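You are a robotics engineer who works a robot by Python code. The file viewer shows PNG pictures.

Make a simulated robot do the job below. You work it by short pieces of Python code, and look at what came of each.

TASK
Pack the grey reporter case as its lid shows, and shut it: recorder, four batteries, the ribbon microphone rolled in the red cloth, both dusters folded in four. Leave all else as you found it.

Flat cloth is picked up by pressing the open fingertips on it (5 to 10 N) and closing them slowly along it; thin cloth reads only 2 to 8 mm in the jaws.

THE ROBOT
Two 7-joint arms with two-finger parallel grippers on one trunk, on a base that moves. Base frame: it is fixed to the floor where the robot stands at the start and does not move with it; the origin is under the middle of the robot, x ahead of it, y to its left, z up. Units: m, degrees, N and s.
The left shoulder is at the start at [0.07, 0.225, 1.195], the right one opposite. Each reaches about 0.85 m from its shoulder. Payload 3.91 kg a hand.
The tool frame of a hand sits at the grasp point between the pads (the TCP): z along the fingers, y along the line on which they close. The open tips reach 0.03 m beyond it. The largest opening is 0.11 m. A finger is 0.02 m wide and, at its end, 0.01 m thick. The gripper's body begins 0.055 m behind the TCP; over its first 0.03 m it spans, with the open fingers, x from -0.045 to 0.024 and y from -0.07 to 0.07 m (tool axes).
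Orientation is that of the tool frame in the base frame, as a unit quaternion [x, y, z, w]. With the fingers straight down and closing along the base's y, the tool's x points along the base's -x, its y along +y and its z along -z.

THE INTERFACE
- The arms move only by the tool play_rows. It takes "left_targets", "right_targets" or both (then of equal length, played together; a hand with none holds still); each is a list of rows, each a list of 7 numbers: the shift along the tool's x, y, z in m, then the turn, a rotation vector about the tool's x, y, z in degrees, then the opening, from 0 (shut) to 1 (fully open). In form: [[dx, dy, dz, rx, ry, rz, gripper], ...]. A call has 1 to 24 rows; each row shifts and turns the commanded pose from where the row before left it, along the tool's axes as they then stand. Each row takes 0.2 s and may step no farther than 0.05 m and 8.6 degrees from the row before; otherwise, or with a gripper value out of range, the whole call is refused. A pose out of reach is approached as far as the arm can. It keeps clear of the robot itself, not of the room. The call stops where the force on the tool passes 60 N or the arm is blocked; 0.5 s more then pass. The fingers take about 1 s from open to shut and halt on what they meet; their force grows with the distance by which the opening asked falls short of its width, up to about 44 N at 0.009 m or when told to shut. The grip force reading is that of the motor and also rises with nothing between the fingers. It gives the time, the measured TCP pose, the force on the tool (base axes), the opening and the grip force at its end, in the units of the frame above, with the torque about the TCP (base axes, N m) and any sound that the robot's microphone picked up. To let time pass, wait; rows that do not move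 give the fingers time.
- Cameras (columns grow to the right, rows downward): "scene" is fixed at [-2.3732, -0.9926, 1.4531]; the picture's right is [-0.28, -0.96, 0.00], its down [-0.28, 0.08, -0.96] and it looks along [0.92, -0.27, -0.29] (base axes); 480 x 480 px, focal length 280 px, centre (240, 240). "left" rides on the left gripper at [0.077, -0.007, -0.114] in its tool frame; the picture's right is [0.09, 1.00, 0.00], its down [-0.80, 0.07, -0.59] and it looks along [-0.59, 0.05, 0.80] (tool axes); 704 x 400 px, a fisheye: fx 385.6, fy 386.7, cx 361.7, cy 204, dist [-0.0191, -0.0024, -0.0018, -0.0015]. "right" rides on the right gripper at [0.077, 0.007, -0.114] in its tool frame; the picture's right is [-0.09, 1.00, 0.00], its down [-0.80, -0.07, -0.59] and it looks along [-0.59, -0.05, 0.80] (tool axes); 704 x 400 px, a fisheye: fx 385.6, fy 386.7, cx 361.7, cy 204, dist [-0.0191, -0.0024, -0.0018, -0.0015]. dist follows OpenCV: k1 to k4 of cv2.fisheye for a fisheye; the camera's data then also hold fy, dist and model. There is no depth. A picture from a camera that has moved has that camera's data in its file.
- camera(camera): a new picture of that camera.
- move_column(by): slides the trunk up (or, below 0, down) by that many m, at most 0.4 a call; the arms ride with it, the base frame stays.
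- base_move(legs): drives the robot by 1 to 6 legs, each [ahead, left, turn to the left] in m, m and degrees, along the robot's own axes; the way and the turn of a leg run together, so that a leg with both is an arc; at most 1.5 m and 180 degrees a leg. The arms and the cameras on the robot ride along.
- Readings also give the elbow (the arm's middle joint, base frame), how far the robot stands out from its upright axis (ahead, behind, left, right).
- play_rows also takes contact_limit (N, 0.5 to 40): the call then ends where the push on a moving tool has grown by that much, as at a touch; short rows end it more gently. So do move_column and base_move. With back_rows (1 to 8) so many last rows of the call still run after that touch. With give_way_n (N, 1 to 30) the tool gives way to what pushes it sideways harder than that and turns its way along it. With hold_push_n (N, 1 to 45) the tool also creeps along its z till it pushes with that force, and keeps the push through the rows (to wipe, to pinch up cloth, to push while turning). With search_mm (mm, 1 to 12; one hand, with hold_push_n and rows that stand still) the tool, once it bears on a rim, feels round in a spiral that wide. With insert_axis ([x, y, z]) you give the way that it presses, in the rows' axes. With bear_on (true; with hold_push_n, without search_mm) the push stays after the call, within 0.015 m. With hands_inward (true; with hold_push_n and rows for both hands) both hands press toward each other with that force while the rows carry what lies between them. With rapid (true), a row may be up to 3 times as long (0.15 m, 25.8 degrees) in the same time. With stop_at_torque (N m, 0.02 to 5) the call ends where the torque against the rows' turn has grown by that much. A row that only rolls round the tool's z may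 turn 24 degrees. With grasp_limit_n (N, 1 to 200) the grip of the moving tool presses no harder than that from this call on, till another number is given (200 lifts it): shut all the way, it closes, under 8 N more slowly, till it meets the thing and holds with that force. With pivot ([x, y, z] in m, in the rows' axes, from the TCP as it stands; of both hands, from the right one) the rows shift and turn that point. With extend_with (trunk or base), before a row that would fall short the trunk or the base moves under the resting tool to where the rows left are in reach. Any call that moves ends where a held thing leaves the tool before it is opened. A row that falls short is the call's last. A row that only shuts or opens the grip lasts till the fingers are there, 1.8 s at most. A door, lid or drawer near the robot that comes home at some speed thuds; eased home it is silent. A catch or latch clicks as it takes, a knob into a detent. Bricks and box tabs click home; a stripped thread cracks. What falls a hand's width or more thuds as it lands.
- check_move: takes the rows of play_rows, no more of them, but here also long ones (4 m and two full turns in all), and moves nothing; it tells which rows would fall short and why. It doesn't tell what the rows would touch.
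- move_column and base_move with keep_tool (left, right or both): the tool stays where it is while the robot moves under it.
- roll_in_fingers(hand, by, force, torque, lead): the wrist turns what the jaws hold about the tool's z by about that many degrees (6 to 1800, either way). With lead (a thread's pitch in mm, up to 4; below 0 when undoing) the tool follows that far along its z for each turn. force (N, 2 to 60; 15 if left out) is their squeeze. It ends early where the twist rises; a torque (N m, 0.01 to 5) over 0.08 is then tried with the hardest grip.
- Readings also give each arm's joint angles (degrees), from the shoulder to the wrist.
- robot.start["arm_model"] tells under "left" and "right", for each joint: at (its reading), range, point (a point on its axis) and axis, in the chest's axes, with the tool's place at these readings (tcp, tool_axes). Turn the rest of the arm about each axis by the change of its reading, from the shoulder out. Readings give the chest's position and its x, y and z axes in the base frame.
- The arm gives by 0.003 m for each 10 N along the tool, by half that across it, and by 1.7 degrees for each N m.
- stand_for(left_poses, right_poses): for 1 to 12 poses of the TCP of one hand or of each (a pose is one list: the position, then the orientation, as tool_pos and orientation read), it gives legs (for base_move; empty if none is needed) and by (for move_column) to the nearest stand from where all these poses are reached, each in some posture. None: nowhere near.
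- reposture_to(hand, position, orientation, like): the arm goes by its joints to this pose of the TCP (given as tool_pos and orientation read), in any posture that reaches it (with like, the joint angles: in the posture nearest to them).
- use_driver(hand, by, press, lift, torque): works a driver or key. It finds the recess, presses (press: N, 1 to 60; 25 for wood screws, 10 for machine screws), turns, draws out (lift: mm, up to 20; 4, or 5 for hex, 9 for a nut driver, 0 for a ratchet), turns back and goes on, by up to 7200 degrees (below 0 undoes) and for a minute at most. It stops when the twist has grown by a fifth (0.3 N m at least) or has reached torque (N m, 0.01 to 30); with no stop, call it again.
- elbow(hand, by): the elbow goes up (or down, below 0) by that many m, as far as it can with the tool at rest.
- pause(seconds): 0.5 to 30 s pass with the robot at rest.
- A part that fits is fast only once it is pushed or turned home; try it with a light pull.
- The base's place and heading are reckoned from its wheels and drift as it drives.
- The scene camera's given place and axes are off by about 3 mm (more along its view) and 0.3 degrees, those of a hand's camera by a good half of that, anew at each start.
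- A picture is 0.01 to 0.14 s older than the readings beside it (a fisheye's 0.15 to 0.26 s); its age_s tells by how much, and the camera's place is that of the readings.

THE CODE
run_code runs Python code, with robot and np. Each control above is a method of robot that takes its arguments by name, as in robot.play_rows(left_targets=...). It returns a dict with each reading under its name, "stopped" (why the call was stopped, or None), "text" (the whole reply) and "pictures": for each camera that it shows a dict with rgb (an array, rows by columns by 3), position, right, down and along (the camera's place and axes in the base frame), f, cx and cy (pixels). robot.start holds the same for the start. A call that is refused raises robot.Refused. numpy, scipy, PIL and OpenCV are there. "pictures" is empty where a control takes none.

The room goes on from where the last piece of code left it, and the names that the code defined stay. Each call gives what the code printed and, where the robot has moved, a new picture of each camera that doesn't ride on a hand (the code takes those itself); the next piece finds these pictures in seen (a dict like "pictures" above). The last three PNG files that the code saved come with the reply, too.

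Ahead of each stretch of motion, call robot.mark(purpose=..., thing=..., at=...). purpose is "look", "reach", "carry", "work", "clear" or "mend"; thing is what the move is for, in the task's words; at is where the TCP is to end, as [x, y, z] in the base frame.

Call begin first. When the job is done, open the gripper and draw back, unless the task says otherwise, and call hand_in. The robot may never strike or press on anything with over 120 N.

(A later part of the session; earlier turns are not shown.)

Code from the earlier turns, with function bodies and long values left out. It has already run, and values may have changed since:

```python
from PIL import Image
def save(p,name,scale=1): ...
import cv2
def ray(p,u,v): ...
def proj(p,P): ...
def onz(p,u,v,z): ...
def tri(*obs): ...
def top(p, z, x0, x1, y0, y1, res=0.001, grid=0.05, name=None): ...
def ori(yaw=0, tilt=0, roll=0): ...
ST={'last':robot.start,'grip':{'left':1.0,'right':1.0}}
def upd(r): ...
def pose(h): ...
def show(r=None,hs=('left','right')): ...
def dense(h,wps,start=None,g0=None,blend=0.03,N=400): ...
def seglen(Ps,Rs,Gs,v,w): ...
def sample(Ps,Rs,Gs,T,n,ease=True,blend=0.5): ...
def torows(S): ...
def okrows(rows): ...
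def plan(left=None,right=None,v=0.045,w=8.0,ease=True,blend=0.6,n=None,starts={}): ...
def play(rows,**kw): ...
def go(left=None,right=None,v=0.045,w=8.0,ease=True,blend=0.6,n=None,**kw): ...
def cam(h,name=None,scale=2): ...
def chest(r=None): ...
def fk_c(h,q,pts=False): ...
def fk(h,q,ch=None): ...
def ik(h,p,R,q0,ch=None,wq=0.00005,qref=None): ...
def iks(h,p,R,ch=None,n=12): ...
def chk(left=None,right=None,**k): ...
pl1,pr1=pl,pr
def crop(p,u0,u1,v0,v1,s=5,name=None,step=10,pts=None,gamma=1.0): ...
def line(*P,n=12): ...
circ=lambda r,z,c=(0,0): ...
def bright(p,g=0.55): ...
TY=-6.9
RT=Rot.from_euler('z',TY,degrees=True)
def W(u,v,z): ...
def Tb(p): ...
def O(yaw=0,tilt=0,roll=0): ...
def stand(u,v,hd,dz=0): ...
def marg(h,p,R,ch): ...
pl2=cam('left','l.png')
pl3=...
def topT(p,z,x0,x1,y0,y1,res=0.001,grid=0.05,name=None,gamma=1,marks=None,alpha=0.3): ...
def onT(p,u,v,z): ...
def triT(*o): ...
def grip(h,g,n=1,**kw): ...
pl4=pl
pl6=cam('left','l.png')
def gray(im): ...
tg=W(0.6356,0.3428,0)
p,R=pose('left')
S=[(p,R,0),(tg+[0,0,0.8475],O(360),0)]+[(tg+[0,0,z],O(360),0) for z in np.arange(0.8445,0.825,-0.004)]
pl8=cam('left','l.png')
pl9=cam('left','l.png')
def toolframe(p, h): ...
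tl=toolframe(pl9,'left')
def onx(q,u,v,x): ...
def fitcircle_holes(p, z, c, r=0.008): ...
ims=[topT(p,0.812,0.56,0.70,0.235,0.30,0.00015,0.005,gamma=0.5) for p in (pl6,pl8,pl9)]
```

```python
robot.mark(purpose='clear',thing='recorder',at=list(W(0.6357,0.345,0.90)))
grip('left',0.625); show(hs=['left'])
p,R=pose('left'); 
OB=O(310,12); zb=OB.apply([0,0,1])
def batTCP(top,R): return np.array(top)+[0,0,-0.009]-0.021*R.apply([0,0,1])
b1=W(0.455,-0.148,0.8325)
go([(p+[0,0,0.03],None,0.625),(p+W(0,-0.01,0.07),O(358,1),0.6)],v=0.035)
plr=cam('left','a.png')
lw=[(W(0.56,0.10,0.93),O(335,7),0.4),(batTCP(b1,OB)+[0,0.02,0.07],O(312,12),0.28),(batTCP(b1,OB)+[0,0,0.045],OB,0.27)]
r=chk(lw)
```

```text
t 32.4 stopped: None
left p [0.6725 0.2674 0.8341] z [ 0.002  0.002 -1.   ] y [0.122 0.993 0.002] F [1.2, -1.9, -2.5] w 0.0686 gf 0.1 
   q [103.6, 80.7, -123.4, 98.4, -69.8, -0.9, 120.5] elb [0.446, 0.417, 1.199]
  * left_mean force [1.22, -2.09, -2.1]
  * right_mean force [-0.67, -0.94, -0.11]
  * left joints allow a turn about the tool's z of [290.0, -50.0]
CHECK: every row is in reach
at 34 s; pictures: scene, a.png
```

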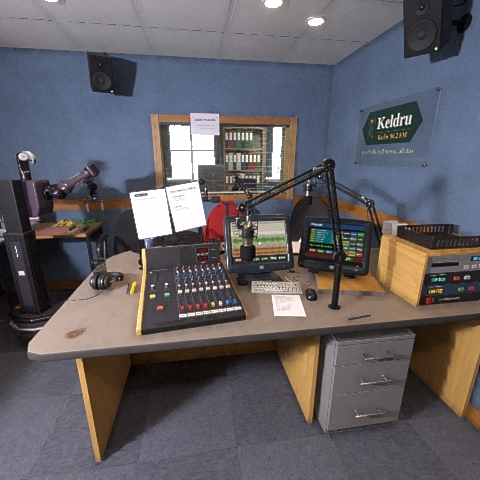

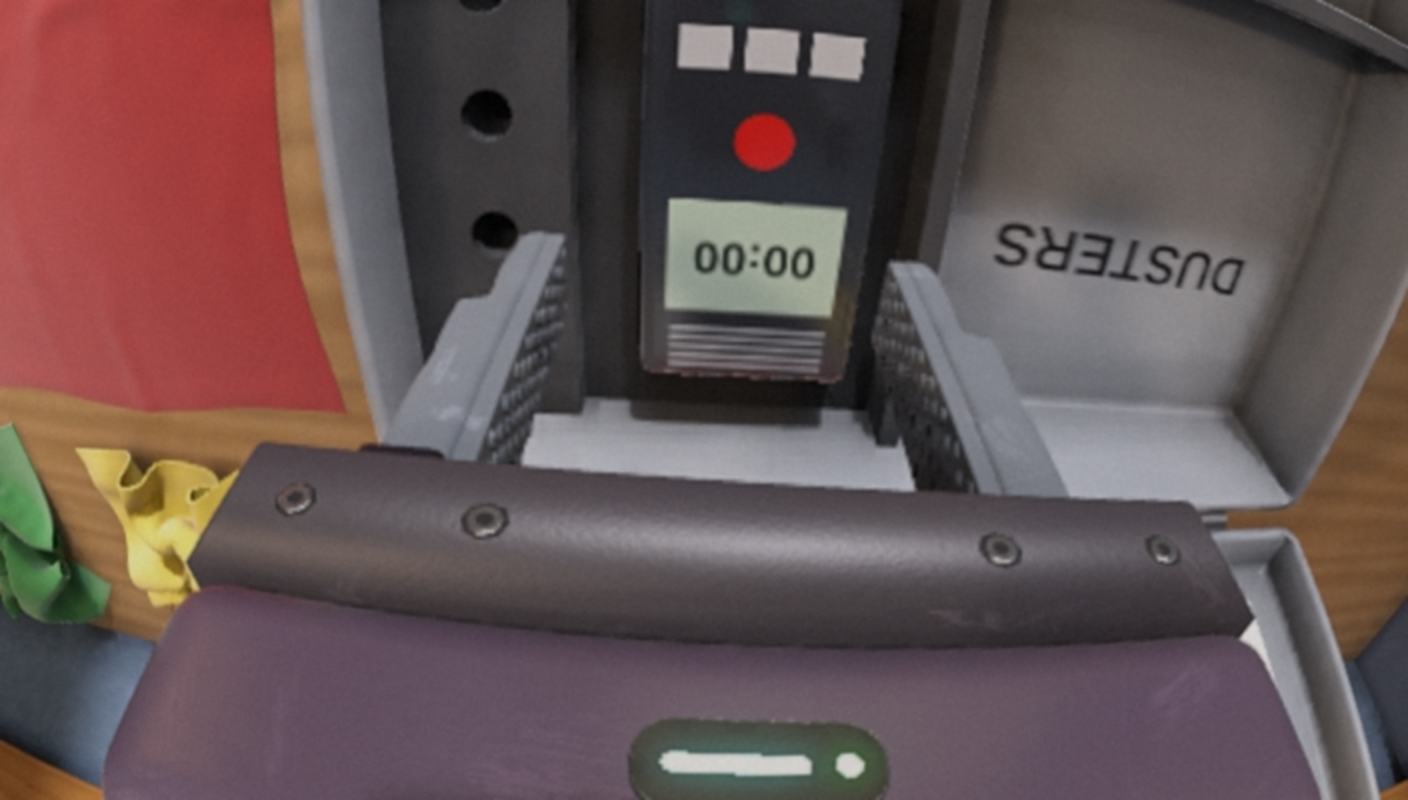

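```python
robot.mark(purpose='reach',thing='first battery',at=list(batTCP(b1,OB)))
go(lw); show(hs=['left'])
pb1=cam('left','l.png')
ims=[topT(p,0.809,0.56,0.72,0.235,0.30,0.00015,0.01,gamma=0.5) for p in (pl9,plr)]
Image.fromarray(np.hstack(ims)).save('b.png')
```

```text
t 37.4 stopped: None
left p [ 0.4309 -0.1977  0.8875] z [ 0.118 -0.175 -0.978] y [0.838 0.546 0.003] F [-0.5, 1.3, -0.8] w 0.0317 gf 0.1 
   q [99.6, 4.9, -106.6, 115.0, -68.3, -9.7, 162.6] elb [0.561, 0.066, 1.238]
  * left joints allow a turn about the tool's z of [250.0, -10.0]
at 37 s; pictures: scene, l.png, b.png
```

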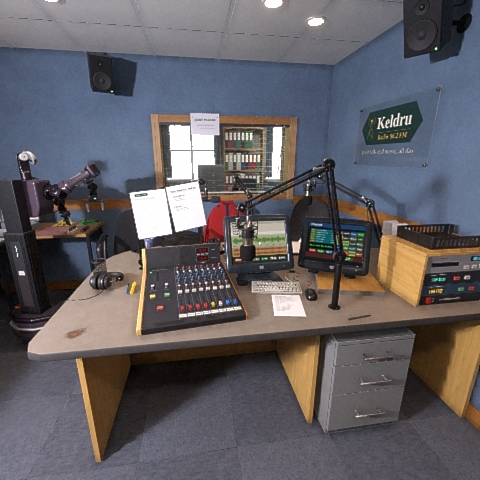

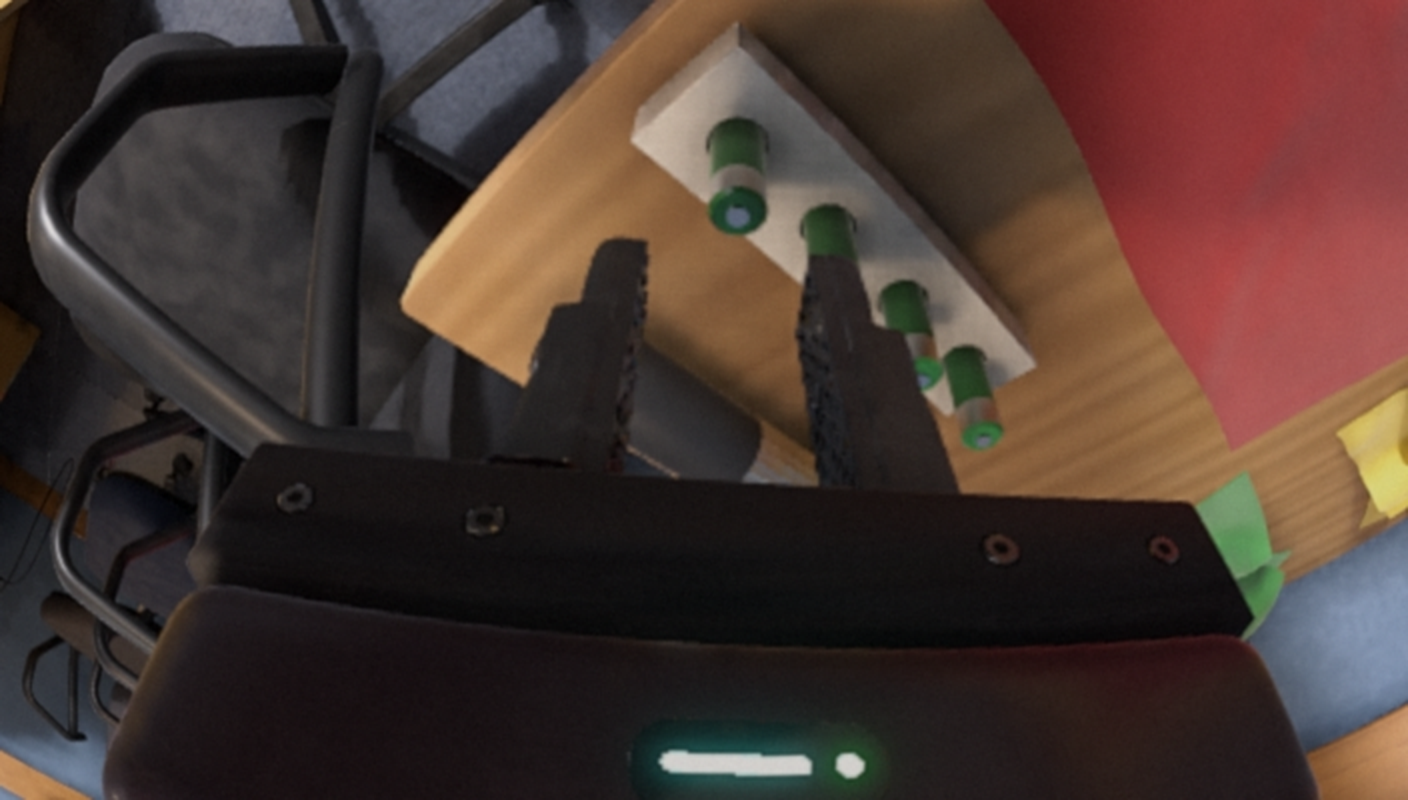

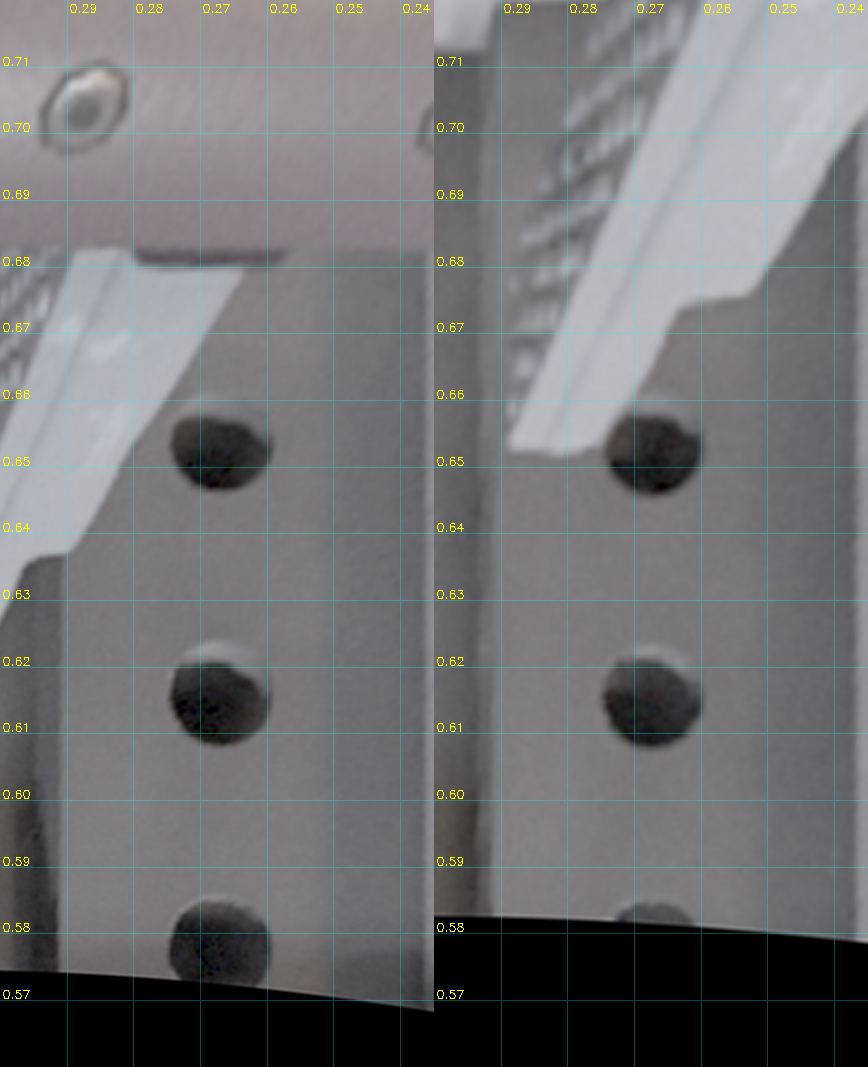

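```python
crop(pb1,300,520,40,240,5,'a.png',gamma=0.7)
print(onT(pb1,368.5,107.8,0.8325),onT(pb1,491.5,220,0.8325))
print(triT((pb1,491.5,220),(pl3,138.5,99.5),(pl4,64,178)))
print(triT((pb1,368.5,107.8),(pl3,15,106)))
tl=toolframe(pb1,'left')
for uv in [(323,120),(404,128)]: 
    d=ray(tl,*uv); o=tl['position']; print(o+d*(0.03-o[2])/d[2])
```

```text
[ 0.4554 -0.1454  0.8325] [ 0.5699 -0.1468  0.8325]
(array([ 0.5693, -0.1472,  0.8334]), [0.0008, 0.0002, 0.0007])
(array([ 0.4551, -0.1453,  0.8331]), [0.0001, 0.0001])
[ 0.01146406 -0.01714169  0.03      ]
[0.01083789 0.0162134  0.03      ]
at 37 s; pictures: a.png
```

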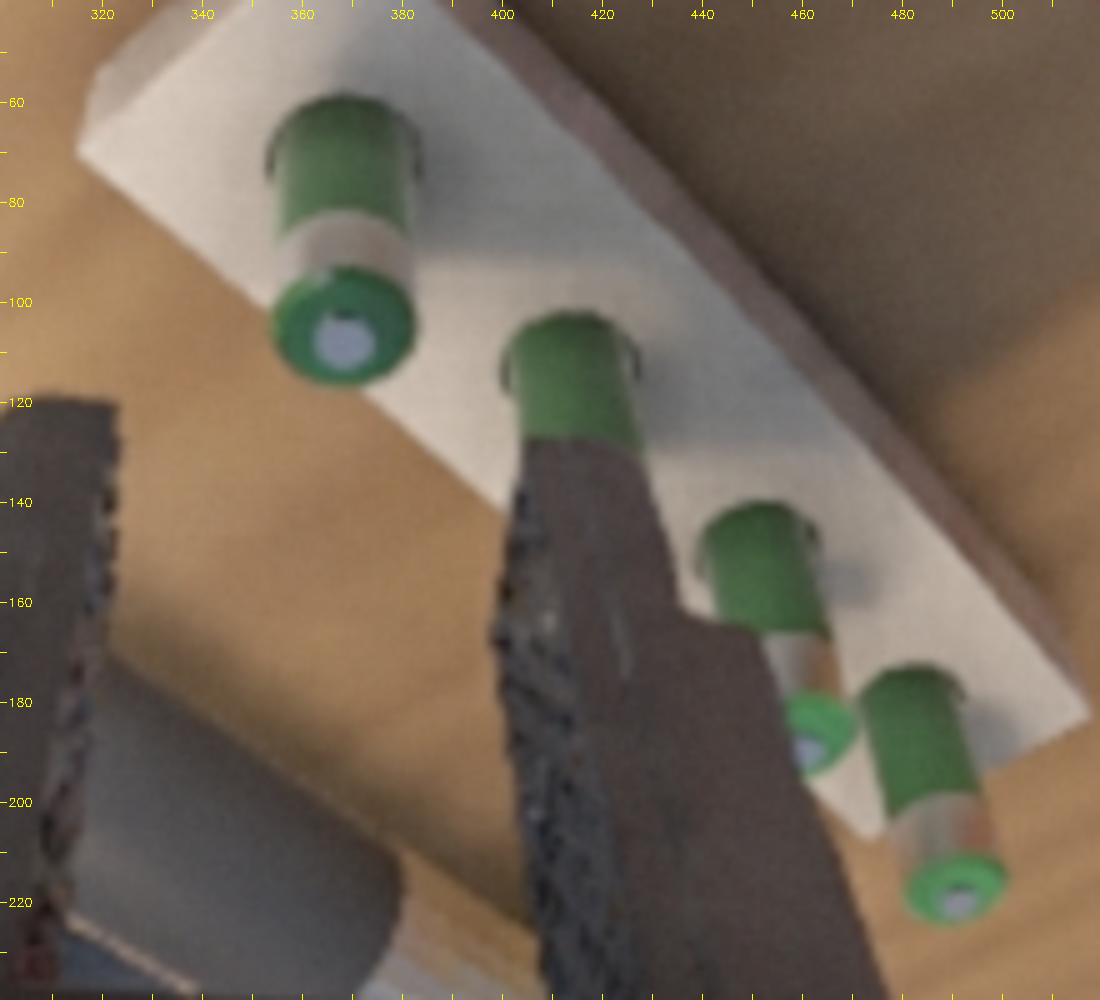

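```python
BT=[W(0.4561,-0.1458,0.8325),W(0.4940,-0.1463,0.8325),W(0.5320,-0.1469,0.8325),W(0.5703,-0.1476,0.8325)]
go([(batTCP(BT[0],OB),OB,0.24)],v=0.025); 
pb2=cam('left')
grip('left',0,grasp_limit_n=20); show(hs=['left'])
pb3=cam('left','l.png')
Image.fromarray(np.hstack([crop(p,310,420,70,200,6,gamma=0.6) for p in (pb2,pb3)])).save('a.png')
```

```text
t 40.1 stopped: None
left p [ 0.4331 -0.1958  0.8444] z [ 0.113 -0.176 -0.978] y [ 0.838  0.545 -0.002] F [0.4, -0.5, 1.5] w 0.0132 gf 20.0 
   q [94.6, 4.4, -111.4, 112.0, -64.4, -14.9, 159.1] elb [0.563, 0.064, 1.21]
  * left_mean force [-0.12, -0.36, 0.58]
  * right_mean force [-0.15, 0.55, -0.13]
  * left joints allow a turn about the tool's z of [200.0, -20.0]
at 40 s; pictures: scene, l.png, a.png
```

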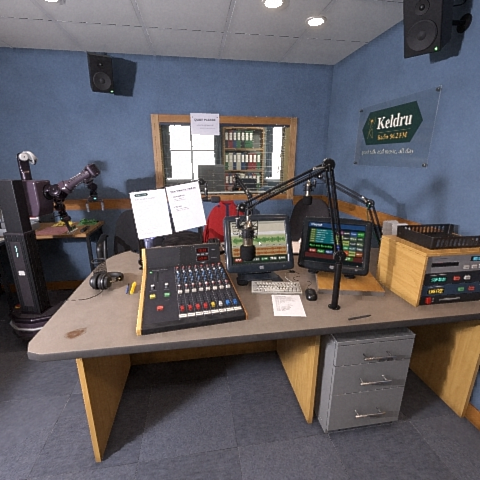

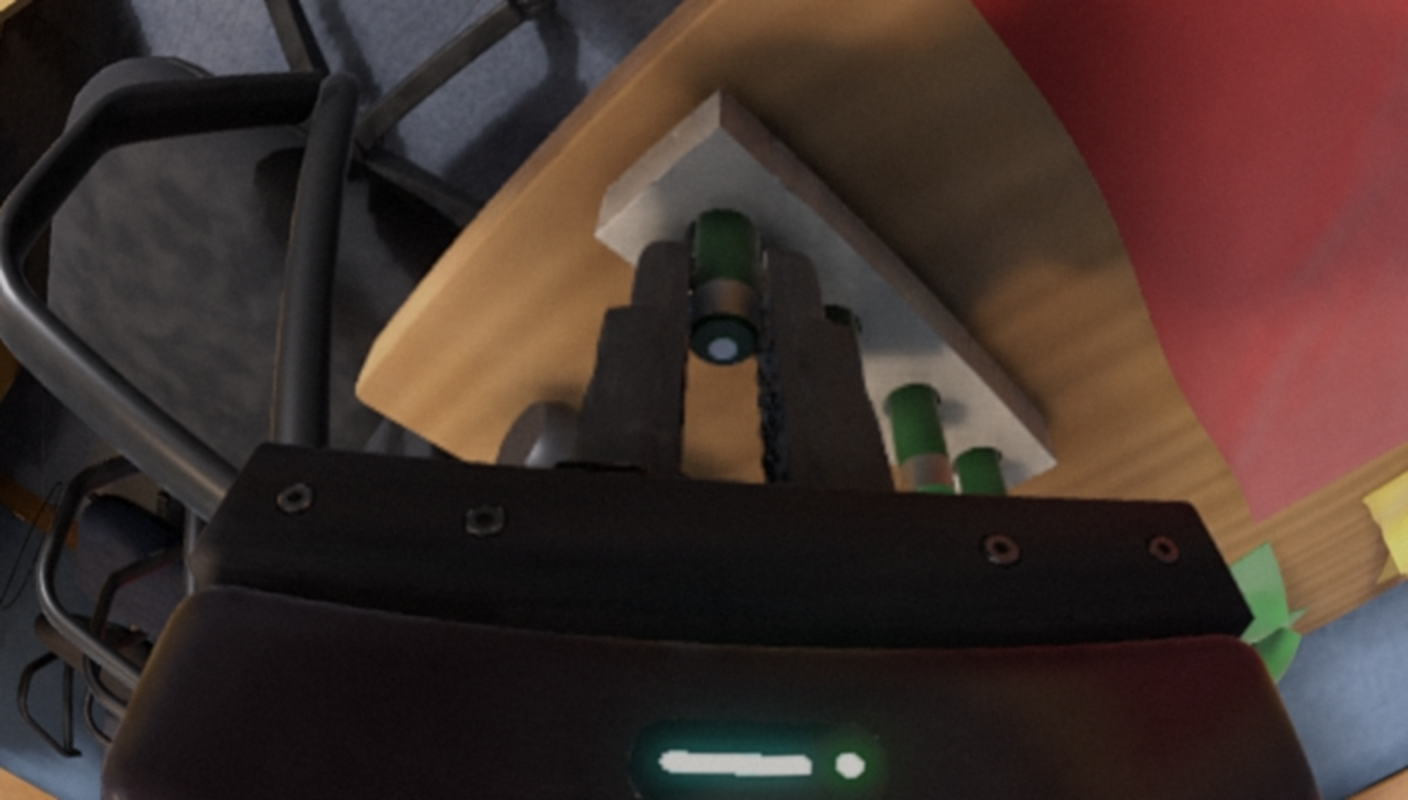

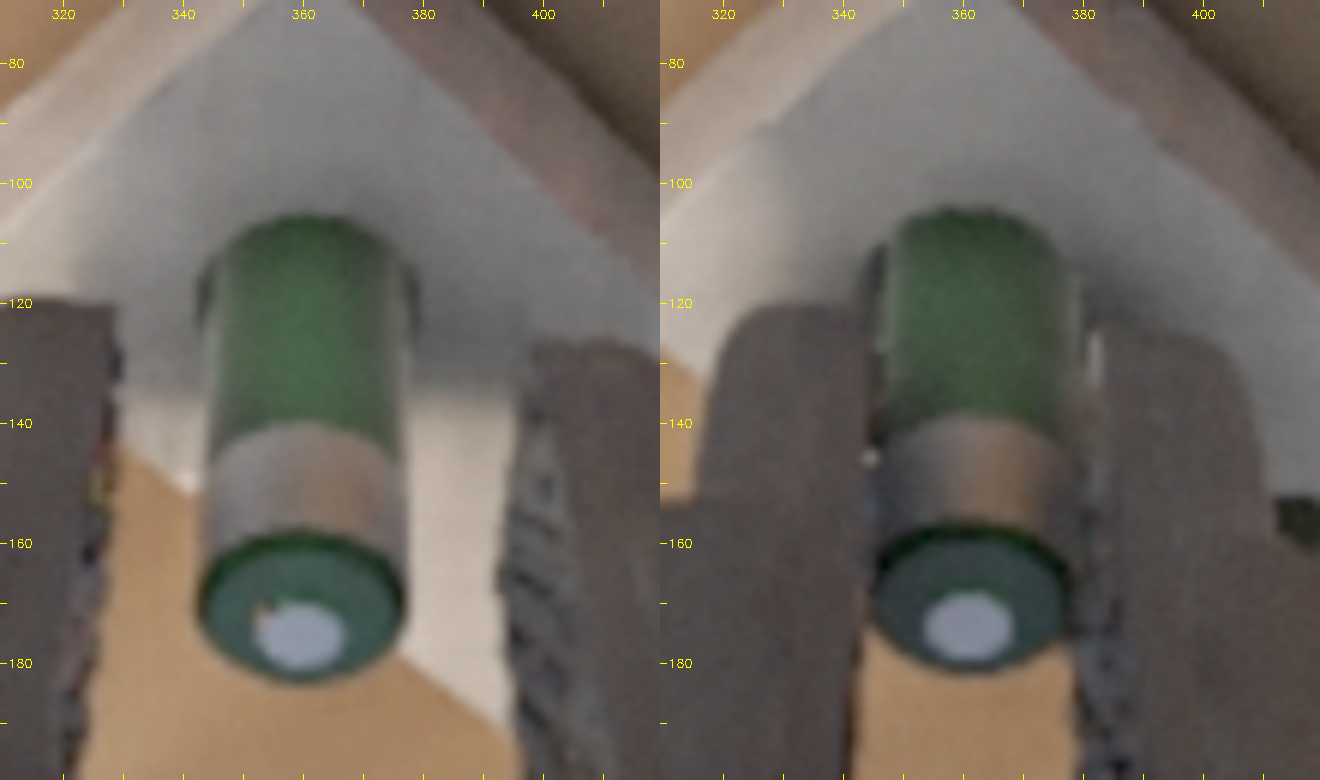

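```python
print(triT((pb1,368.5,107.8),(pb2,359.5,175.5)))
P,R=pose('left'); topw=onz(pb3,361,173.7,0.8328); top_t=R.inv().apply(topw-P); ax_t=R.inv().apply([0,0,1]); print(Tb(topw),top_t,ax_t)
OH=O(360,12)
HO=[W(u,0.2671,0.809) for u in (0.6917,0.6537,0.6158,0.5778)]
LB=0.0505
def holeTCP(i,gap): return HO[i]+[0,0,gap+LB]-OH.apply(top_t)
def carry_wps(i):
    P,R=pose('left'); e=holeTCP(i,0.004)
    return [(P+[0,0,0.035],R),(P+W(0.01,0.03,0.075),O(314,12)),(np.r_[(e+W(-0.01,-0.06,0))[:2],0.932],O(355,12)),(np.r_[e[:2],0.915],OH),(e,OH)]
lw=carry_wps(0); r=chk(lw)
if 'short' not in r['text']:
    robot.mark(purpose='carry',thing='first battery',at=list(holeTCP(0,-0.02)))
    go(lw,blend=0.5); show(hs=['left']); print(Tb(pose('left')[0]),Tb(holeTCP(0,0.004)))
    ph=cam('left','l.png')
    def cyl(c,r): return [c+[r*np.cos(a),r*np.sin(a),0] for a in np.linspace(0,2*np.pi,30)]
    def viewins(ph,i,name='a.png'):
        P,R=pose('left'); t=P+R.apply(top_t); b=t-LB*R.apply(ax_t)
        print('bottom',Tb(b).round(4),'hole',Tb(HO[i]).round(4))
        Image.fromarray(np.hstack([crop(ph,320,400,70,190,8,gamma=0.5),crop(ph,320,400,70,190,8,gamma=0.5,pts=[cyl(HO[i],0.00765),cyl(b,0.0071),cyl(t-[0,0,0.0012],0.0071),[t]])])).save(name)
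    viewins(ph,0)
```

```text
(array([ 0.4519, -0.1427,  0.8388]), [0.0005, 0.0005])
[ 0.45607937 -0.14619546  0.8328    ] [-0.00208324 -0.00045779  0.0123093 ] [-0.20924414 -0.00193274 -0.97786152]
CHECK: every row is in reach
t 44.0 stopped: None
left p [0.7144 0.1827 0.8767] z [ 0.206 -0.02  -0.978] y [0.118 0.993 0.004] F [0.5, -0.8, -1.4] w 0.0132 gf 19.3 
   q [107.5, 73.6, -121.6, 105.0, -65.9, -7.6, 133.6] elb [0.474, 0.395, 1.214]
  * left joints allow a turn about the tool's z of [310.0, -40.0]
[0.68727684 0.26720252 0.8767    ] [0.68710303 0.26755779 0.87510718]
bottom [0.6917 0.2671 0.8146] hole [0.6917 0.2671 0.809 ]
at 44 s; pictures: scene, l.png, a.png
```

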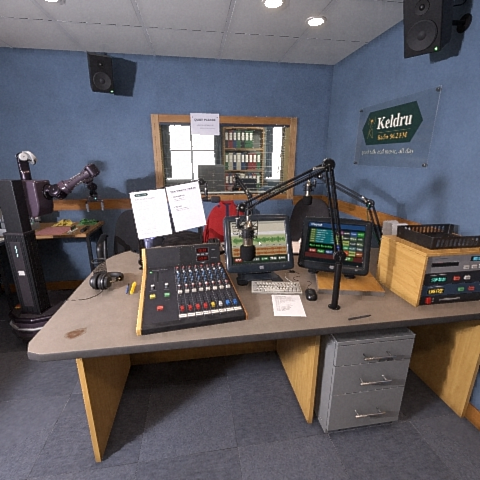

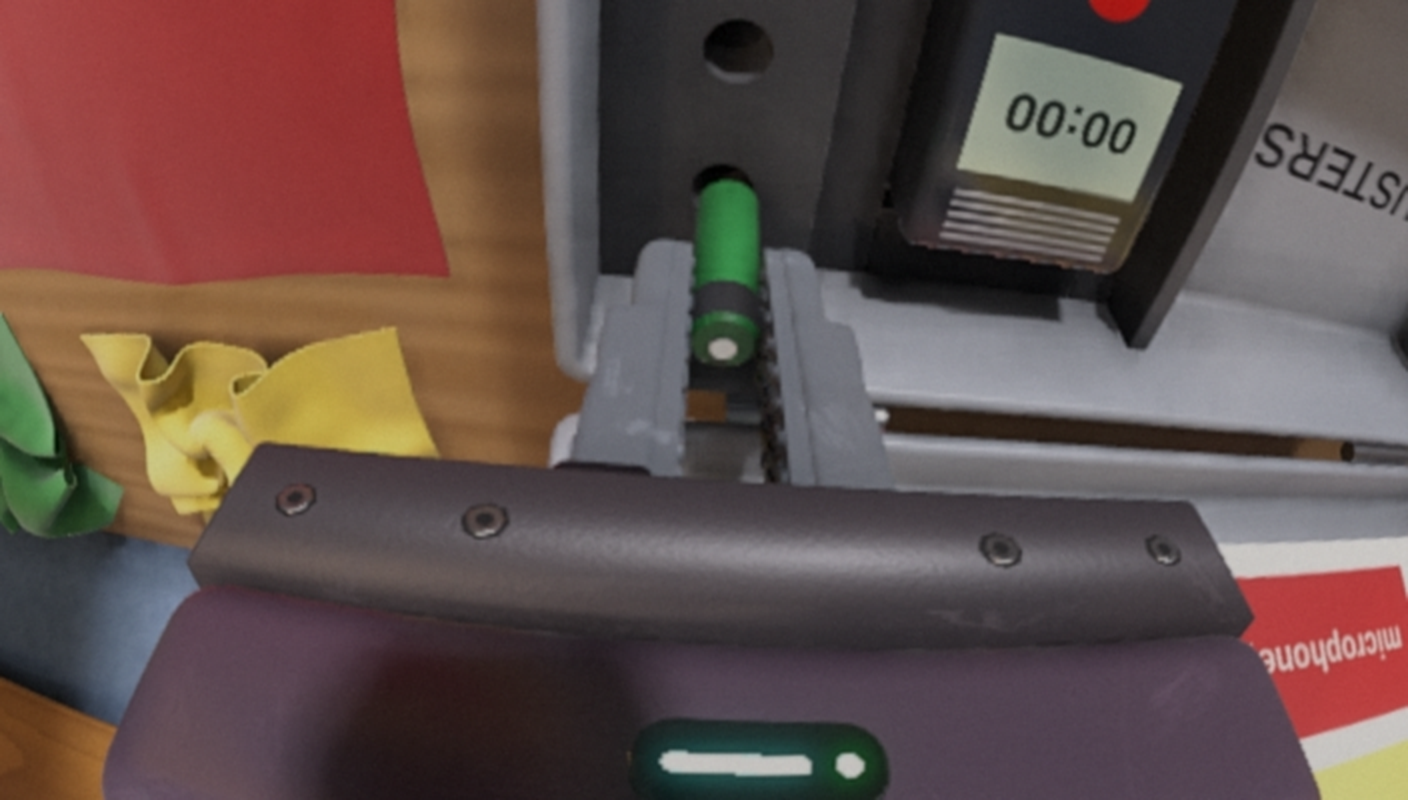

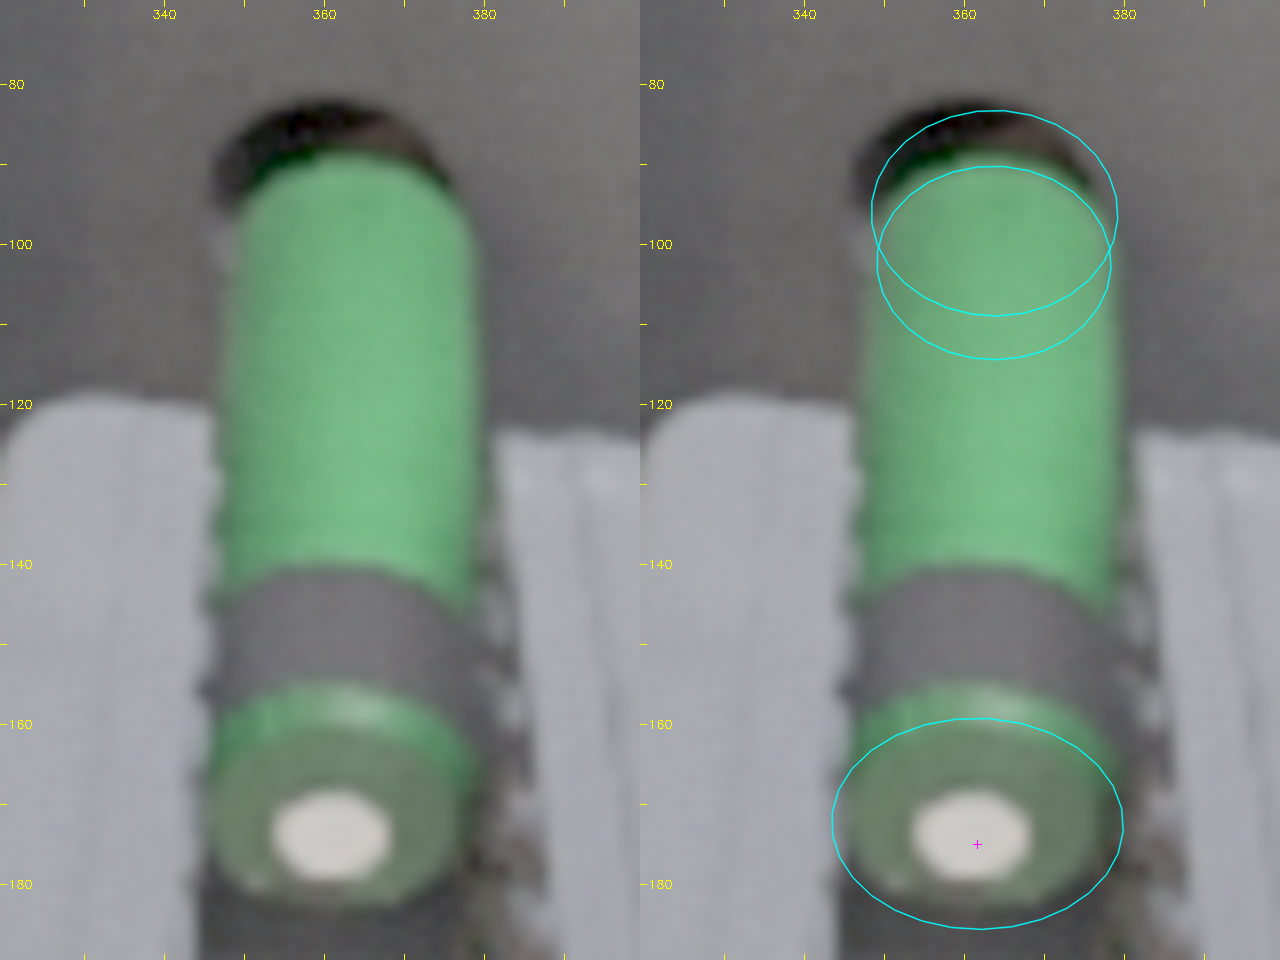

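```python
from scipy.ndimage import map_coordinates
from scipy.optimize import minimize
def camM(p): return np.array([p['right'],p['down'],p['along']]).T,np.array(p['position'])
def avgcam(h,n=3):
    ps=[robot.camera(camera=h)['pictures'][h] for i in range(n)]
    q=dict(ps[-1]); q['rgb']=np.mean([p['rgb'].astype(np.float32) for p in ps],0).round().astype(np.uint8); return q
def fitarc(p,g,c0,r,angs,sgn=1,span=0.003):
    # circle on horizontal plane; maximise sgn*(outside-inside)
    a=np.radians(angs)+np.radians(TY)
    D=np.stack([np.cos(a),np.sin(a),0*a],-1)
    def sc(d):
        c=c0+np.r_[d,0]
        o=proj(p,c+(r+0.0005)*D); i=proj(p,c+(r-0.0005)*D)
        return -sgn*np.mean(map_coordinates(g,[o[:,1],o[:,0]],order=1,mode='nearest')-map_coordinates(g,[i[:,1],i[:,0]],order=1,mode='nearest'))
    best=min(((sc(np.array([x,y])),x,y) for x in np.arange(-span,span+1e-9,0.0004) for y in np.arange(-span,span+1e-9,0.0004)))
    s=minimize(lambda d:sc(d*1e-3),np.array(best[1:])*1e3,method='Nelder-Mead',options=dict(xatol=0.01,fatol=0.001,initial_simplex=np.array(best[1:])*1e3+np.array([[0,0],[.2,0],[0,.2]])))
    return c0+np.r_[s.x*1e-3,0],-s.fun
ph=avgcam('left')
M,o=camM(pb3); top_c=M.T@(topw-o); ax_c=M.T@np.array([0,0,1.])
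def measure(ph,i,name='a.png'):
    M,o=camM(ph); t=o+M@top_c; b=t-LB*(M@ax_c)
    G=cv2.GaussianBlur(ph['rgb'].astype(np.float32),(0,0),0.5)
    lum=G.mean(2); grn=G[...,1]-(G[...,0]+G[...,2])/2
    red=G[...,0]
    h,s1=fitarc(ph,red,HO[i],0.00765,np.linspace(110,250,30))
    bb,s2=fitarc(ph,grn,b,0.007,np.linspace(105,255,30),-1)
    print('hole',Tb(h).round(4),round(s1,1),'bottom',Tb(bb).round(4),round(s2,1),'pred',Tb(b).round(4))
    if i<3:
        h2,s=fitarc(ph,red,HO[i+1],0.00765,np.linspace(70,290,40)); print('next hole',Tb(h2).round(4),round(s,1))
    Image.fromarray(np.hstack([crop(ph,320,400,70,190,8,gamma=0.5),crop(ph,320,400,70,190,8,gamma=0.5,pts=[cyl(h,0.00765),cyl(bb,0.007),[t]])])).save(name)
    return h,bb
h,bb=measure(ph,0)
```

```text
hole [0.691  0.2655 0.809 ] 24.8 bottom [0.6913 0.267  0.8146] 27.3 pred [0.6911 0.2668 0.8146]
next hole [0.653  0.2658 0.809 ] 26.9
at 44 s; pictures: a.png
```

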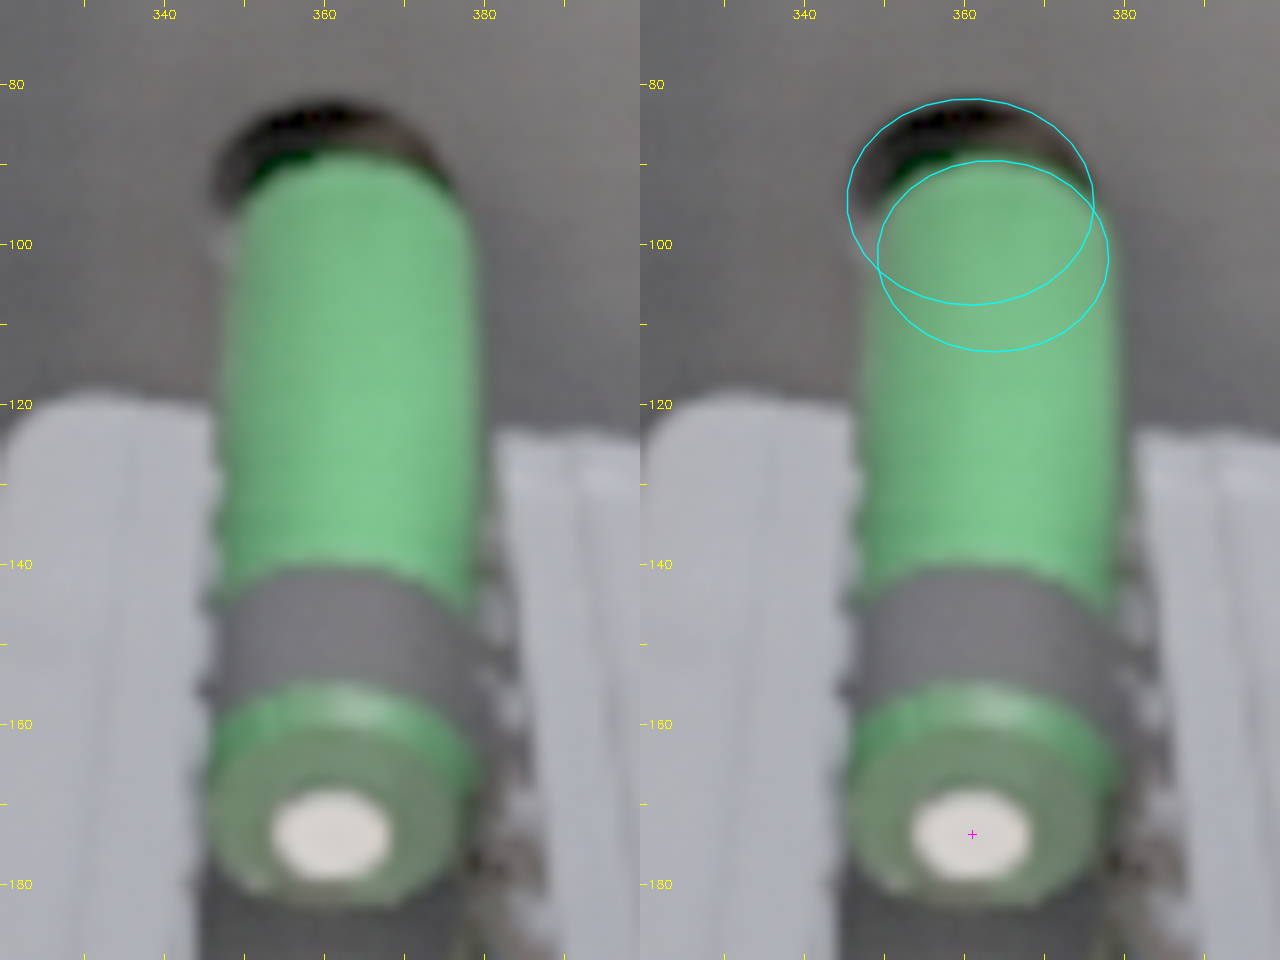

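```python
def insert(h,bb,depth=0.0245):
    P,R=pose('left'); d=np.r_[(h-bb)[:2],0]; gap=bb[2]-0.809
    zs=[0.002]+list(np.linspace(0.002,gap+depth,7)[1:])
    S=[(P,R,0)]+[(P+d-[0,0,z],R,0) for z in zs]
    play({'left':torows(S)},contact_limit=6); show(hs=['left']); P2=pose('left')[0]
    print('moved',Tb(P2-P).round(4),'asked',Tb(d).round(4),'depth',round(P[2]-P2[2]-gap,4)); return P[2]-P2[2]-gap
dep=insert(h,bb); pl=cam('left','l.png')
```

```text
STOPPED stopped in row 4 (left hand): the force on the tool changed by as much as was asked; the commanded pose now lies on the row's line, as far along as the tool got
t 45.4 stopped: stopped in row 4 (left hand): the force on the tool changed by as much as was asked; the commanded pose now lies on the row's line, as far along as the tool got
left p [0.7149 0.1819 0.8682] z [ 0.21  -0.021 -0.978] y [0.12  0.993 0.005] F [2.5, -0.8, -1.9] w 0.0132 gf 19.7 
   q [106.1, 73.3, -121.5, 104.8, -64.5, -8.4, 133.5] elb [0.476, 0.394, 1.212]
  * left joints allow a turn about the tool's z of [310.0, -40.0]
  * stopped in row 4 (left hand) the force on the tool changed by as much as was asked; the commanded pose now lies on the row's line, as far along as the tool got
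moved [ 0.0006 -0.0007 -0.0085] asked [-0.0002 -0.0015  0.    ] depth 0.0029
at 45 s; pictures: scene, l.png
```

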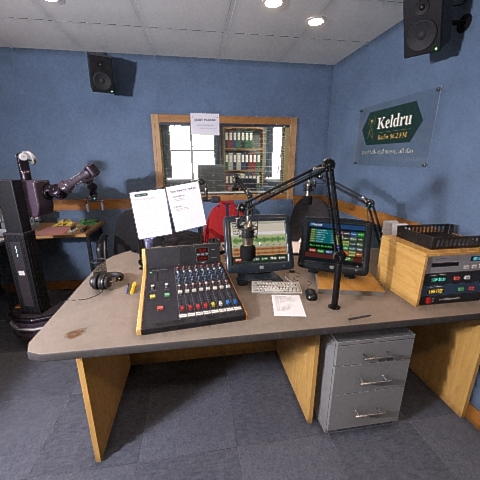

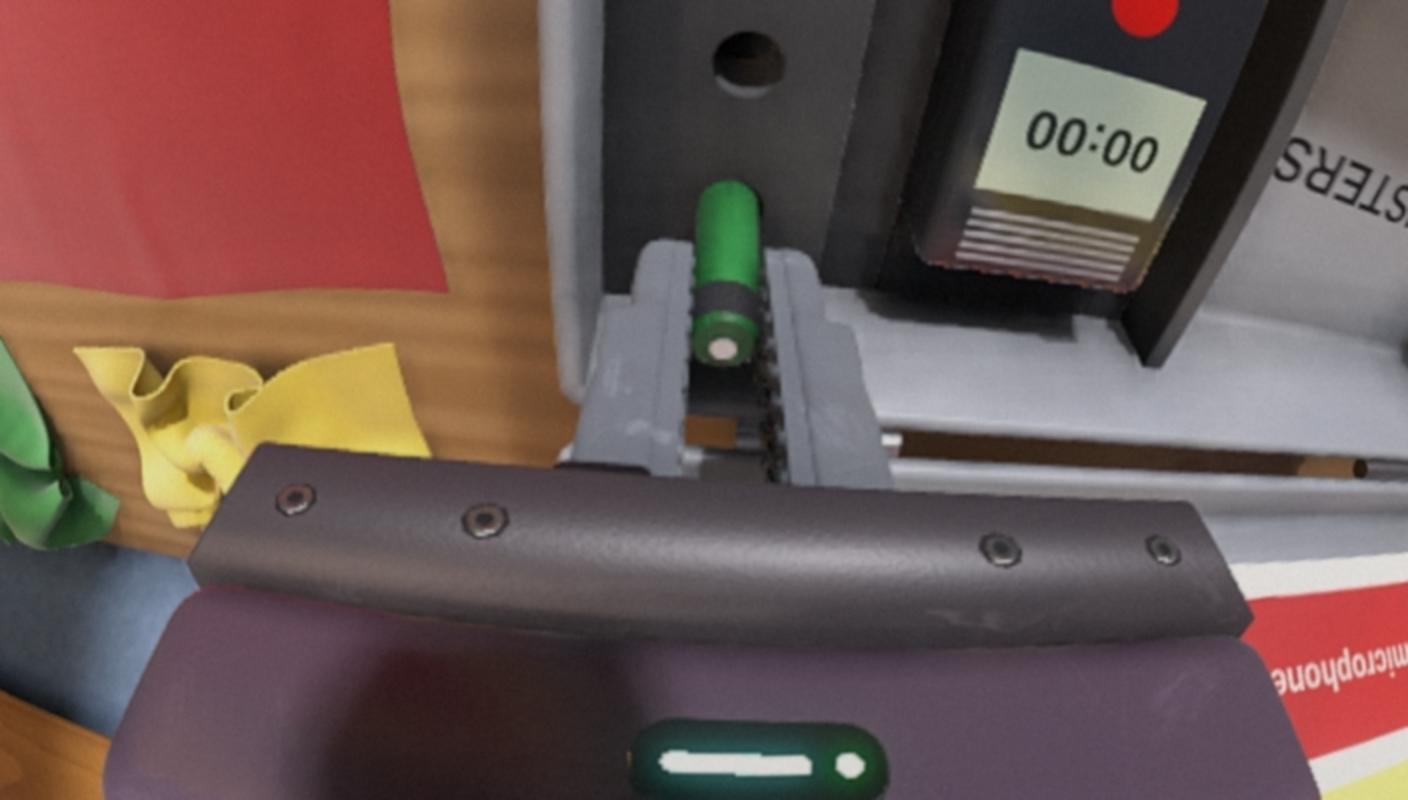

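```python
ph2=avgcam('left'); h,bb=measure(ph2,0); print(ST['last']['left_torque'])
print(Tb(ph['position']),Tb(ph2['position']),Tb(ph['along']),Tb(ph2['along']))
```

```text
hole [0.69   0.2665 0.809 ] 7.9 bottom [0.6923 0.2665 0.8061] 24.8 pred [0.6919 0.2661 0.8061]
next hole [0.6535 0.2672 0.809 ] 27.4
[0.54, -0.35, 0.27]
[0.58823952 0.25904541 0.9722    ] [0.58844692 0.25816395 0.9633    ] [ 0.74587927  0.05762494 -0.6636    ] [ 0.74858691  0.05855697 -0.6603    ]
at 45 s; pictures: a.png
```

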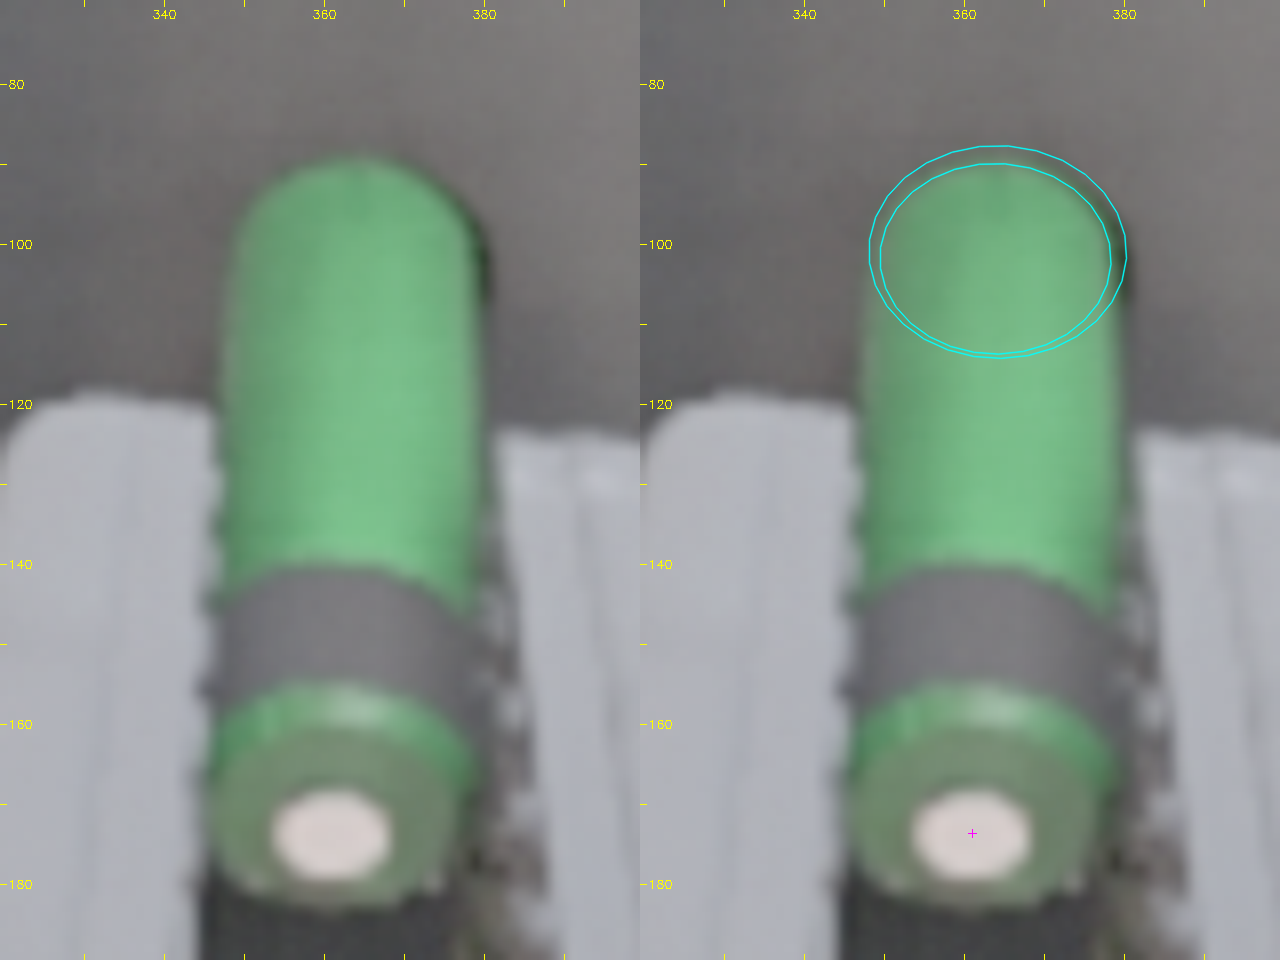

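```python
P,R=pose('left'); axd=[float(x) for x in R.inv().apply([0,0,-1])]
r=grip('left',0,n=2,hold_push_n=6,search_mm=2.5,insert_axis=axd); show(hs=['left']); print(Tb(pose('left')[0]-P))
pl=cam('left','l.png'); ph3=avgcam('left'); measure(ph3,0)
```

```text
t 66.5 stopped: None
left p [0.7171 0.1818 0.8474] z [ 0.197 -0.011 -0.98 ] y [0.115 0.993 0.011] F [-1.3, 0.1, 3.6] w 0.0132 gf 19.4 
   q [99.0, 71.7, -117.3, 101.7, -63.1, -9.2, 132.4] elb [0.483, 0.388, 1.202]
  * left_mean force [0.92, -0.34, 3.34]
  * right_mean force [-0.55, 0.44, 0.94]
  * left joints allow a turn about the tool's z of [310.0, -40.0]
  * the left tool went since the first touch [0.0021, -0.0003, 0.0]
[ 0.00219608  0.00016503 -0.0208    ]
hole [0.6955 0.2686 0.809 ] 9.8 bottom [0.6937 0.2685 0.7852] 0.3 pred [0.6931 0.2667 0.7852]
next hole [0.6535 0.2676 0.809 ] 27.4
at 66 s; pictures: scene, l.png, a.png
```

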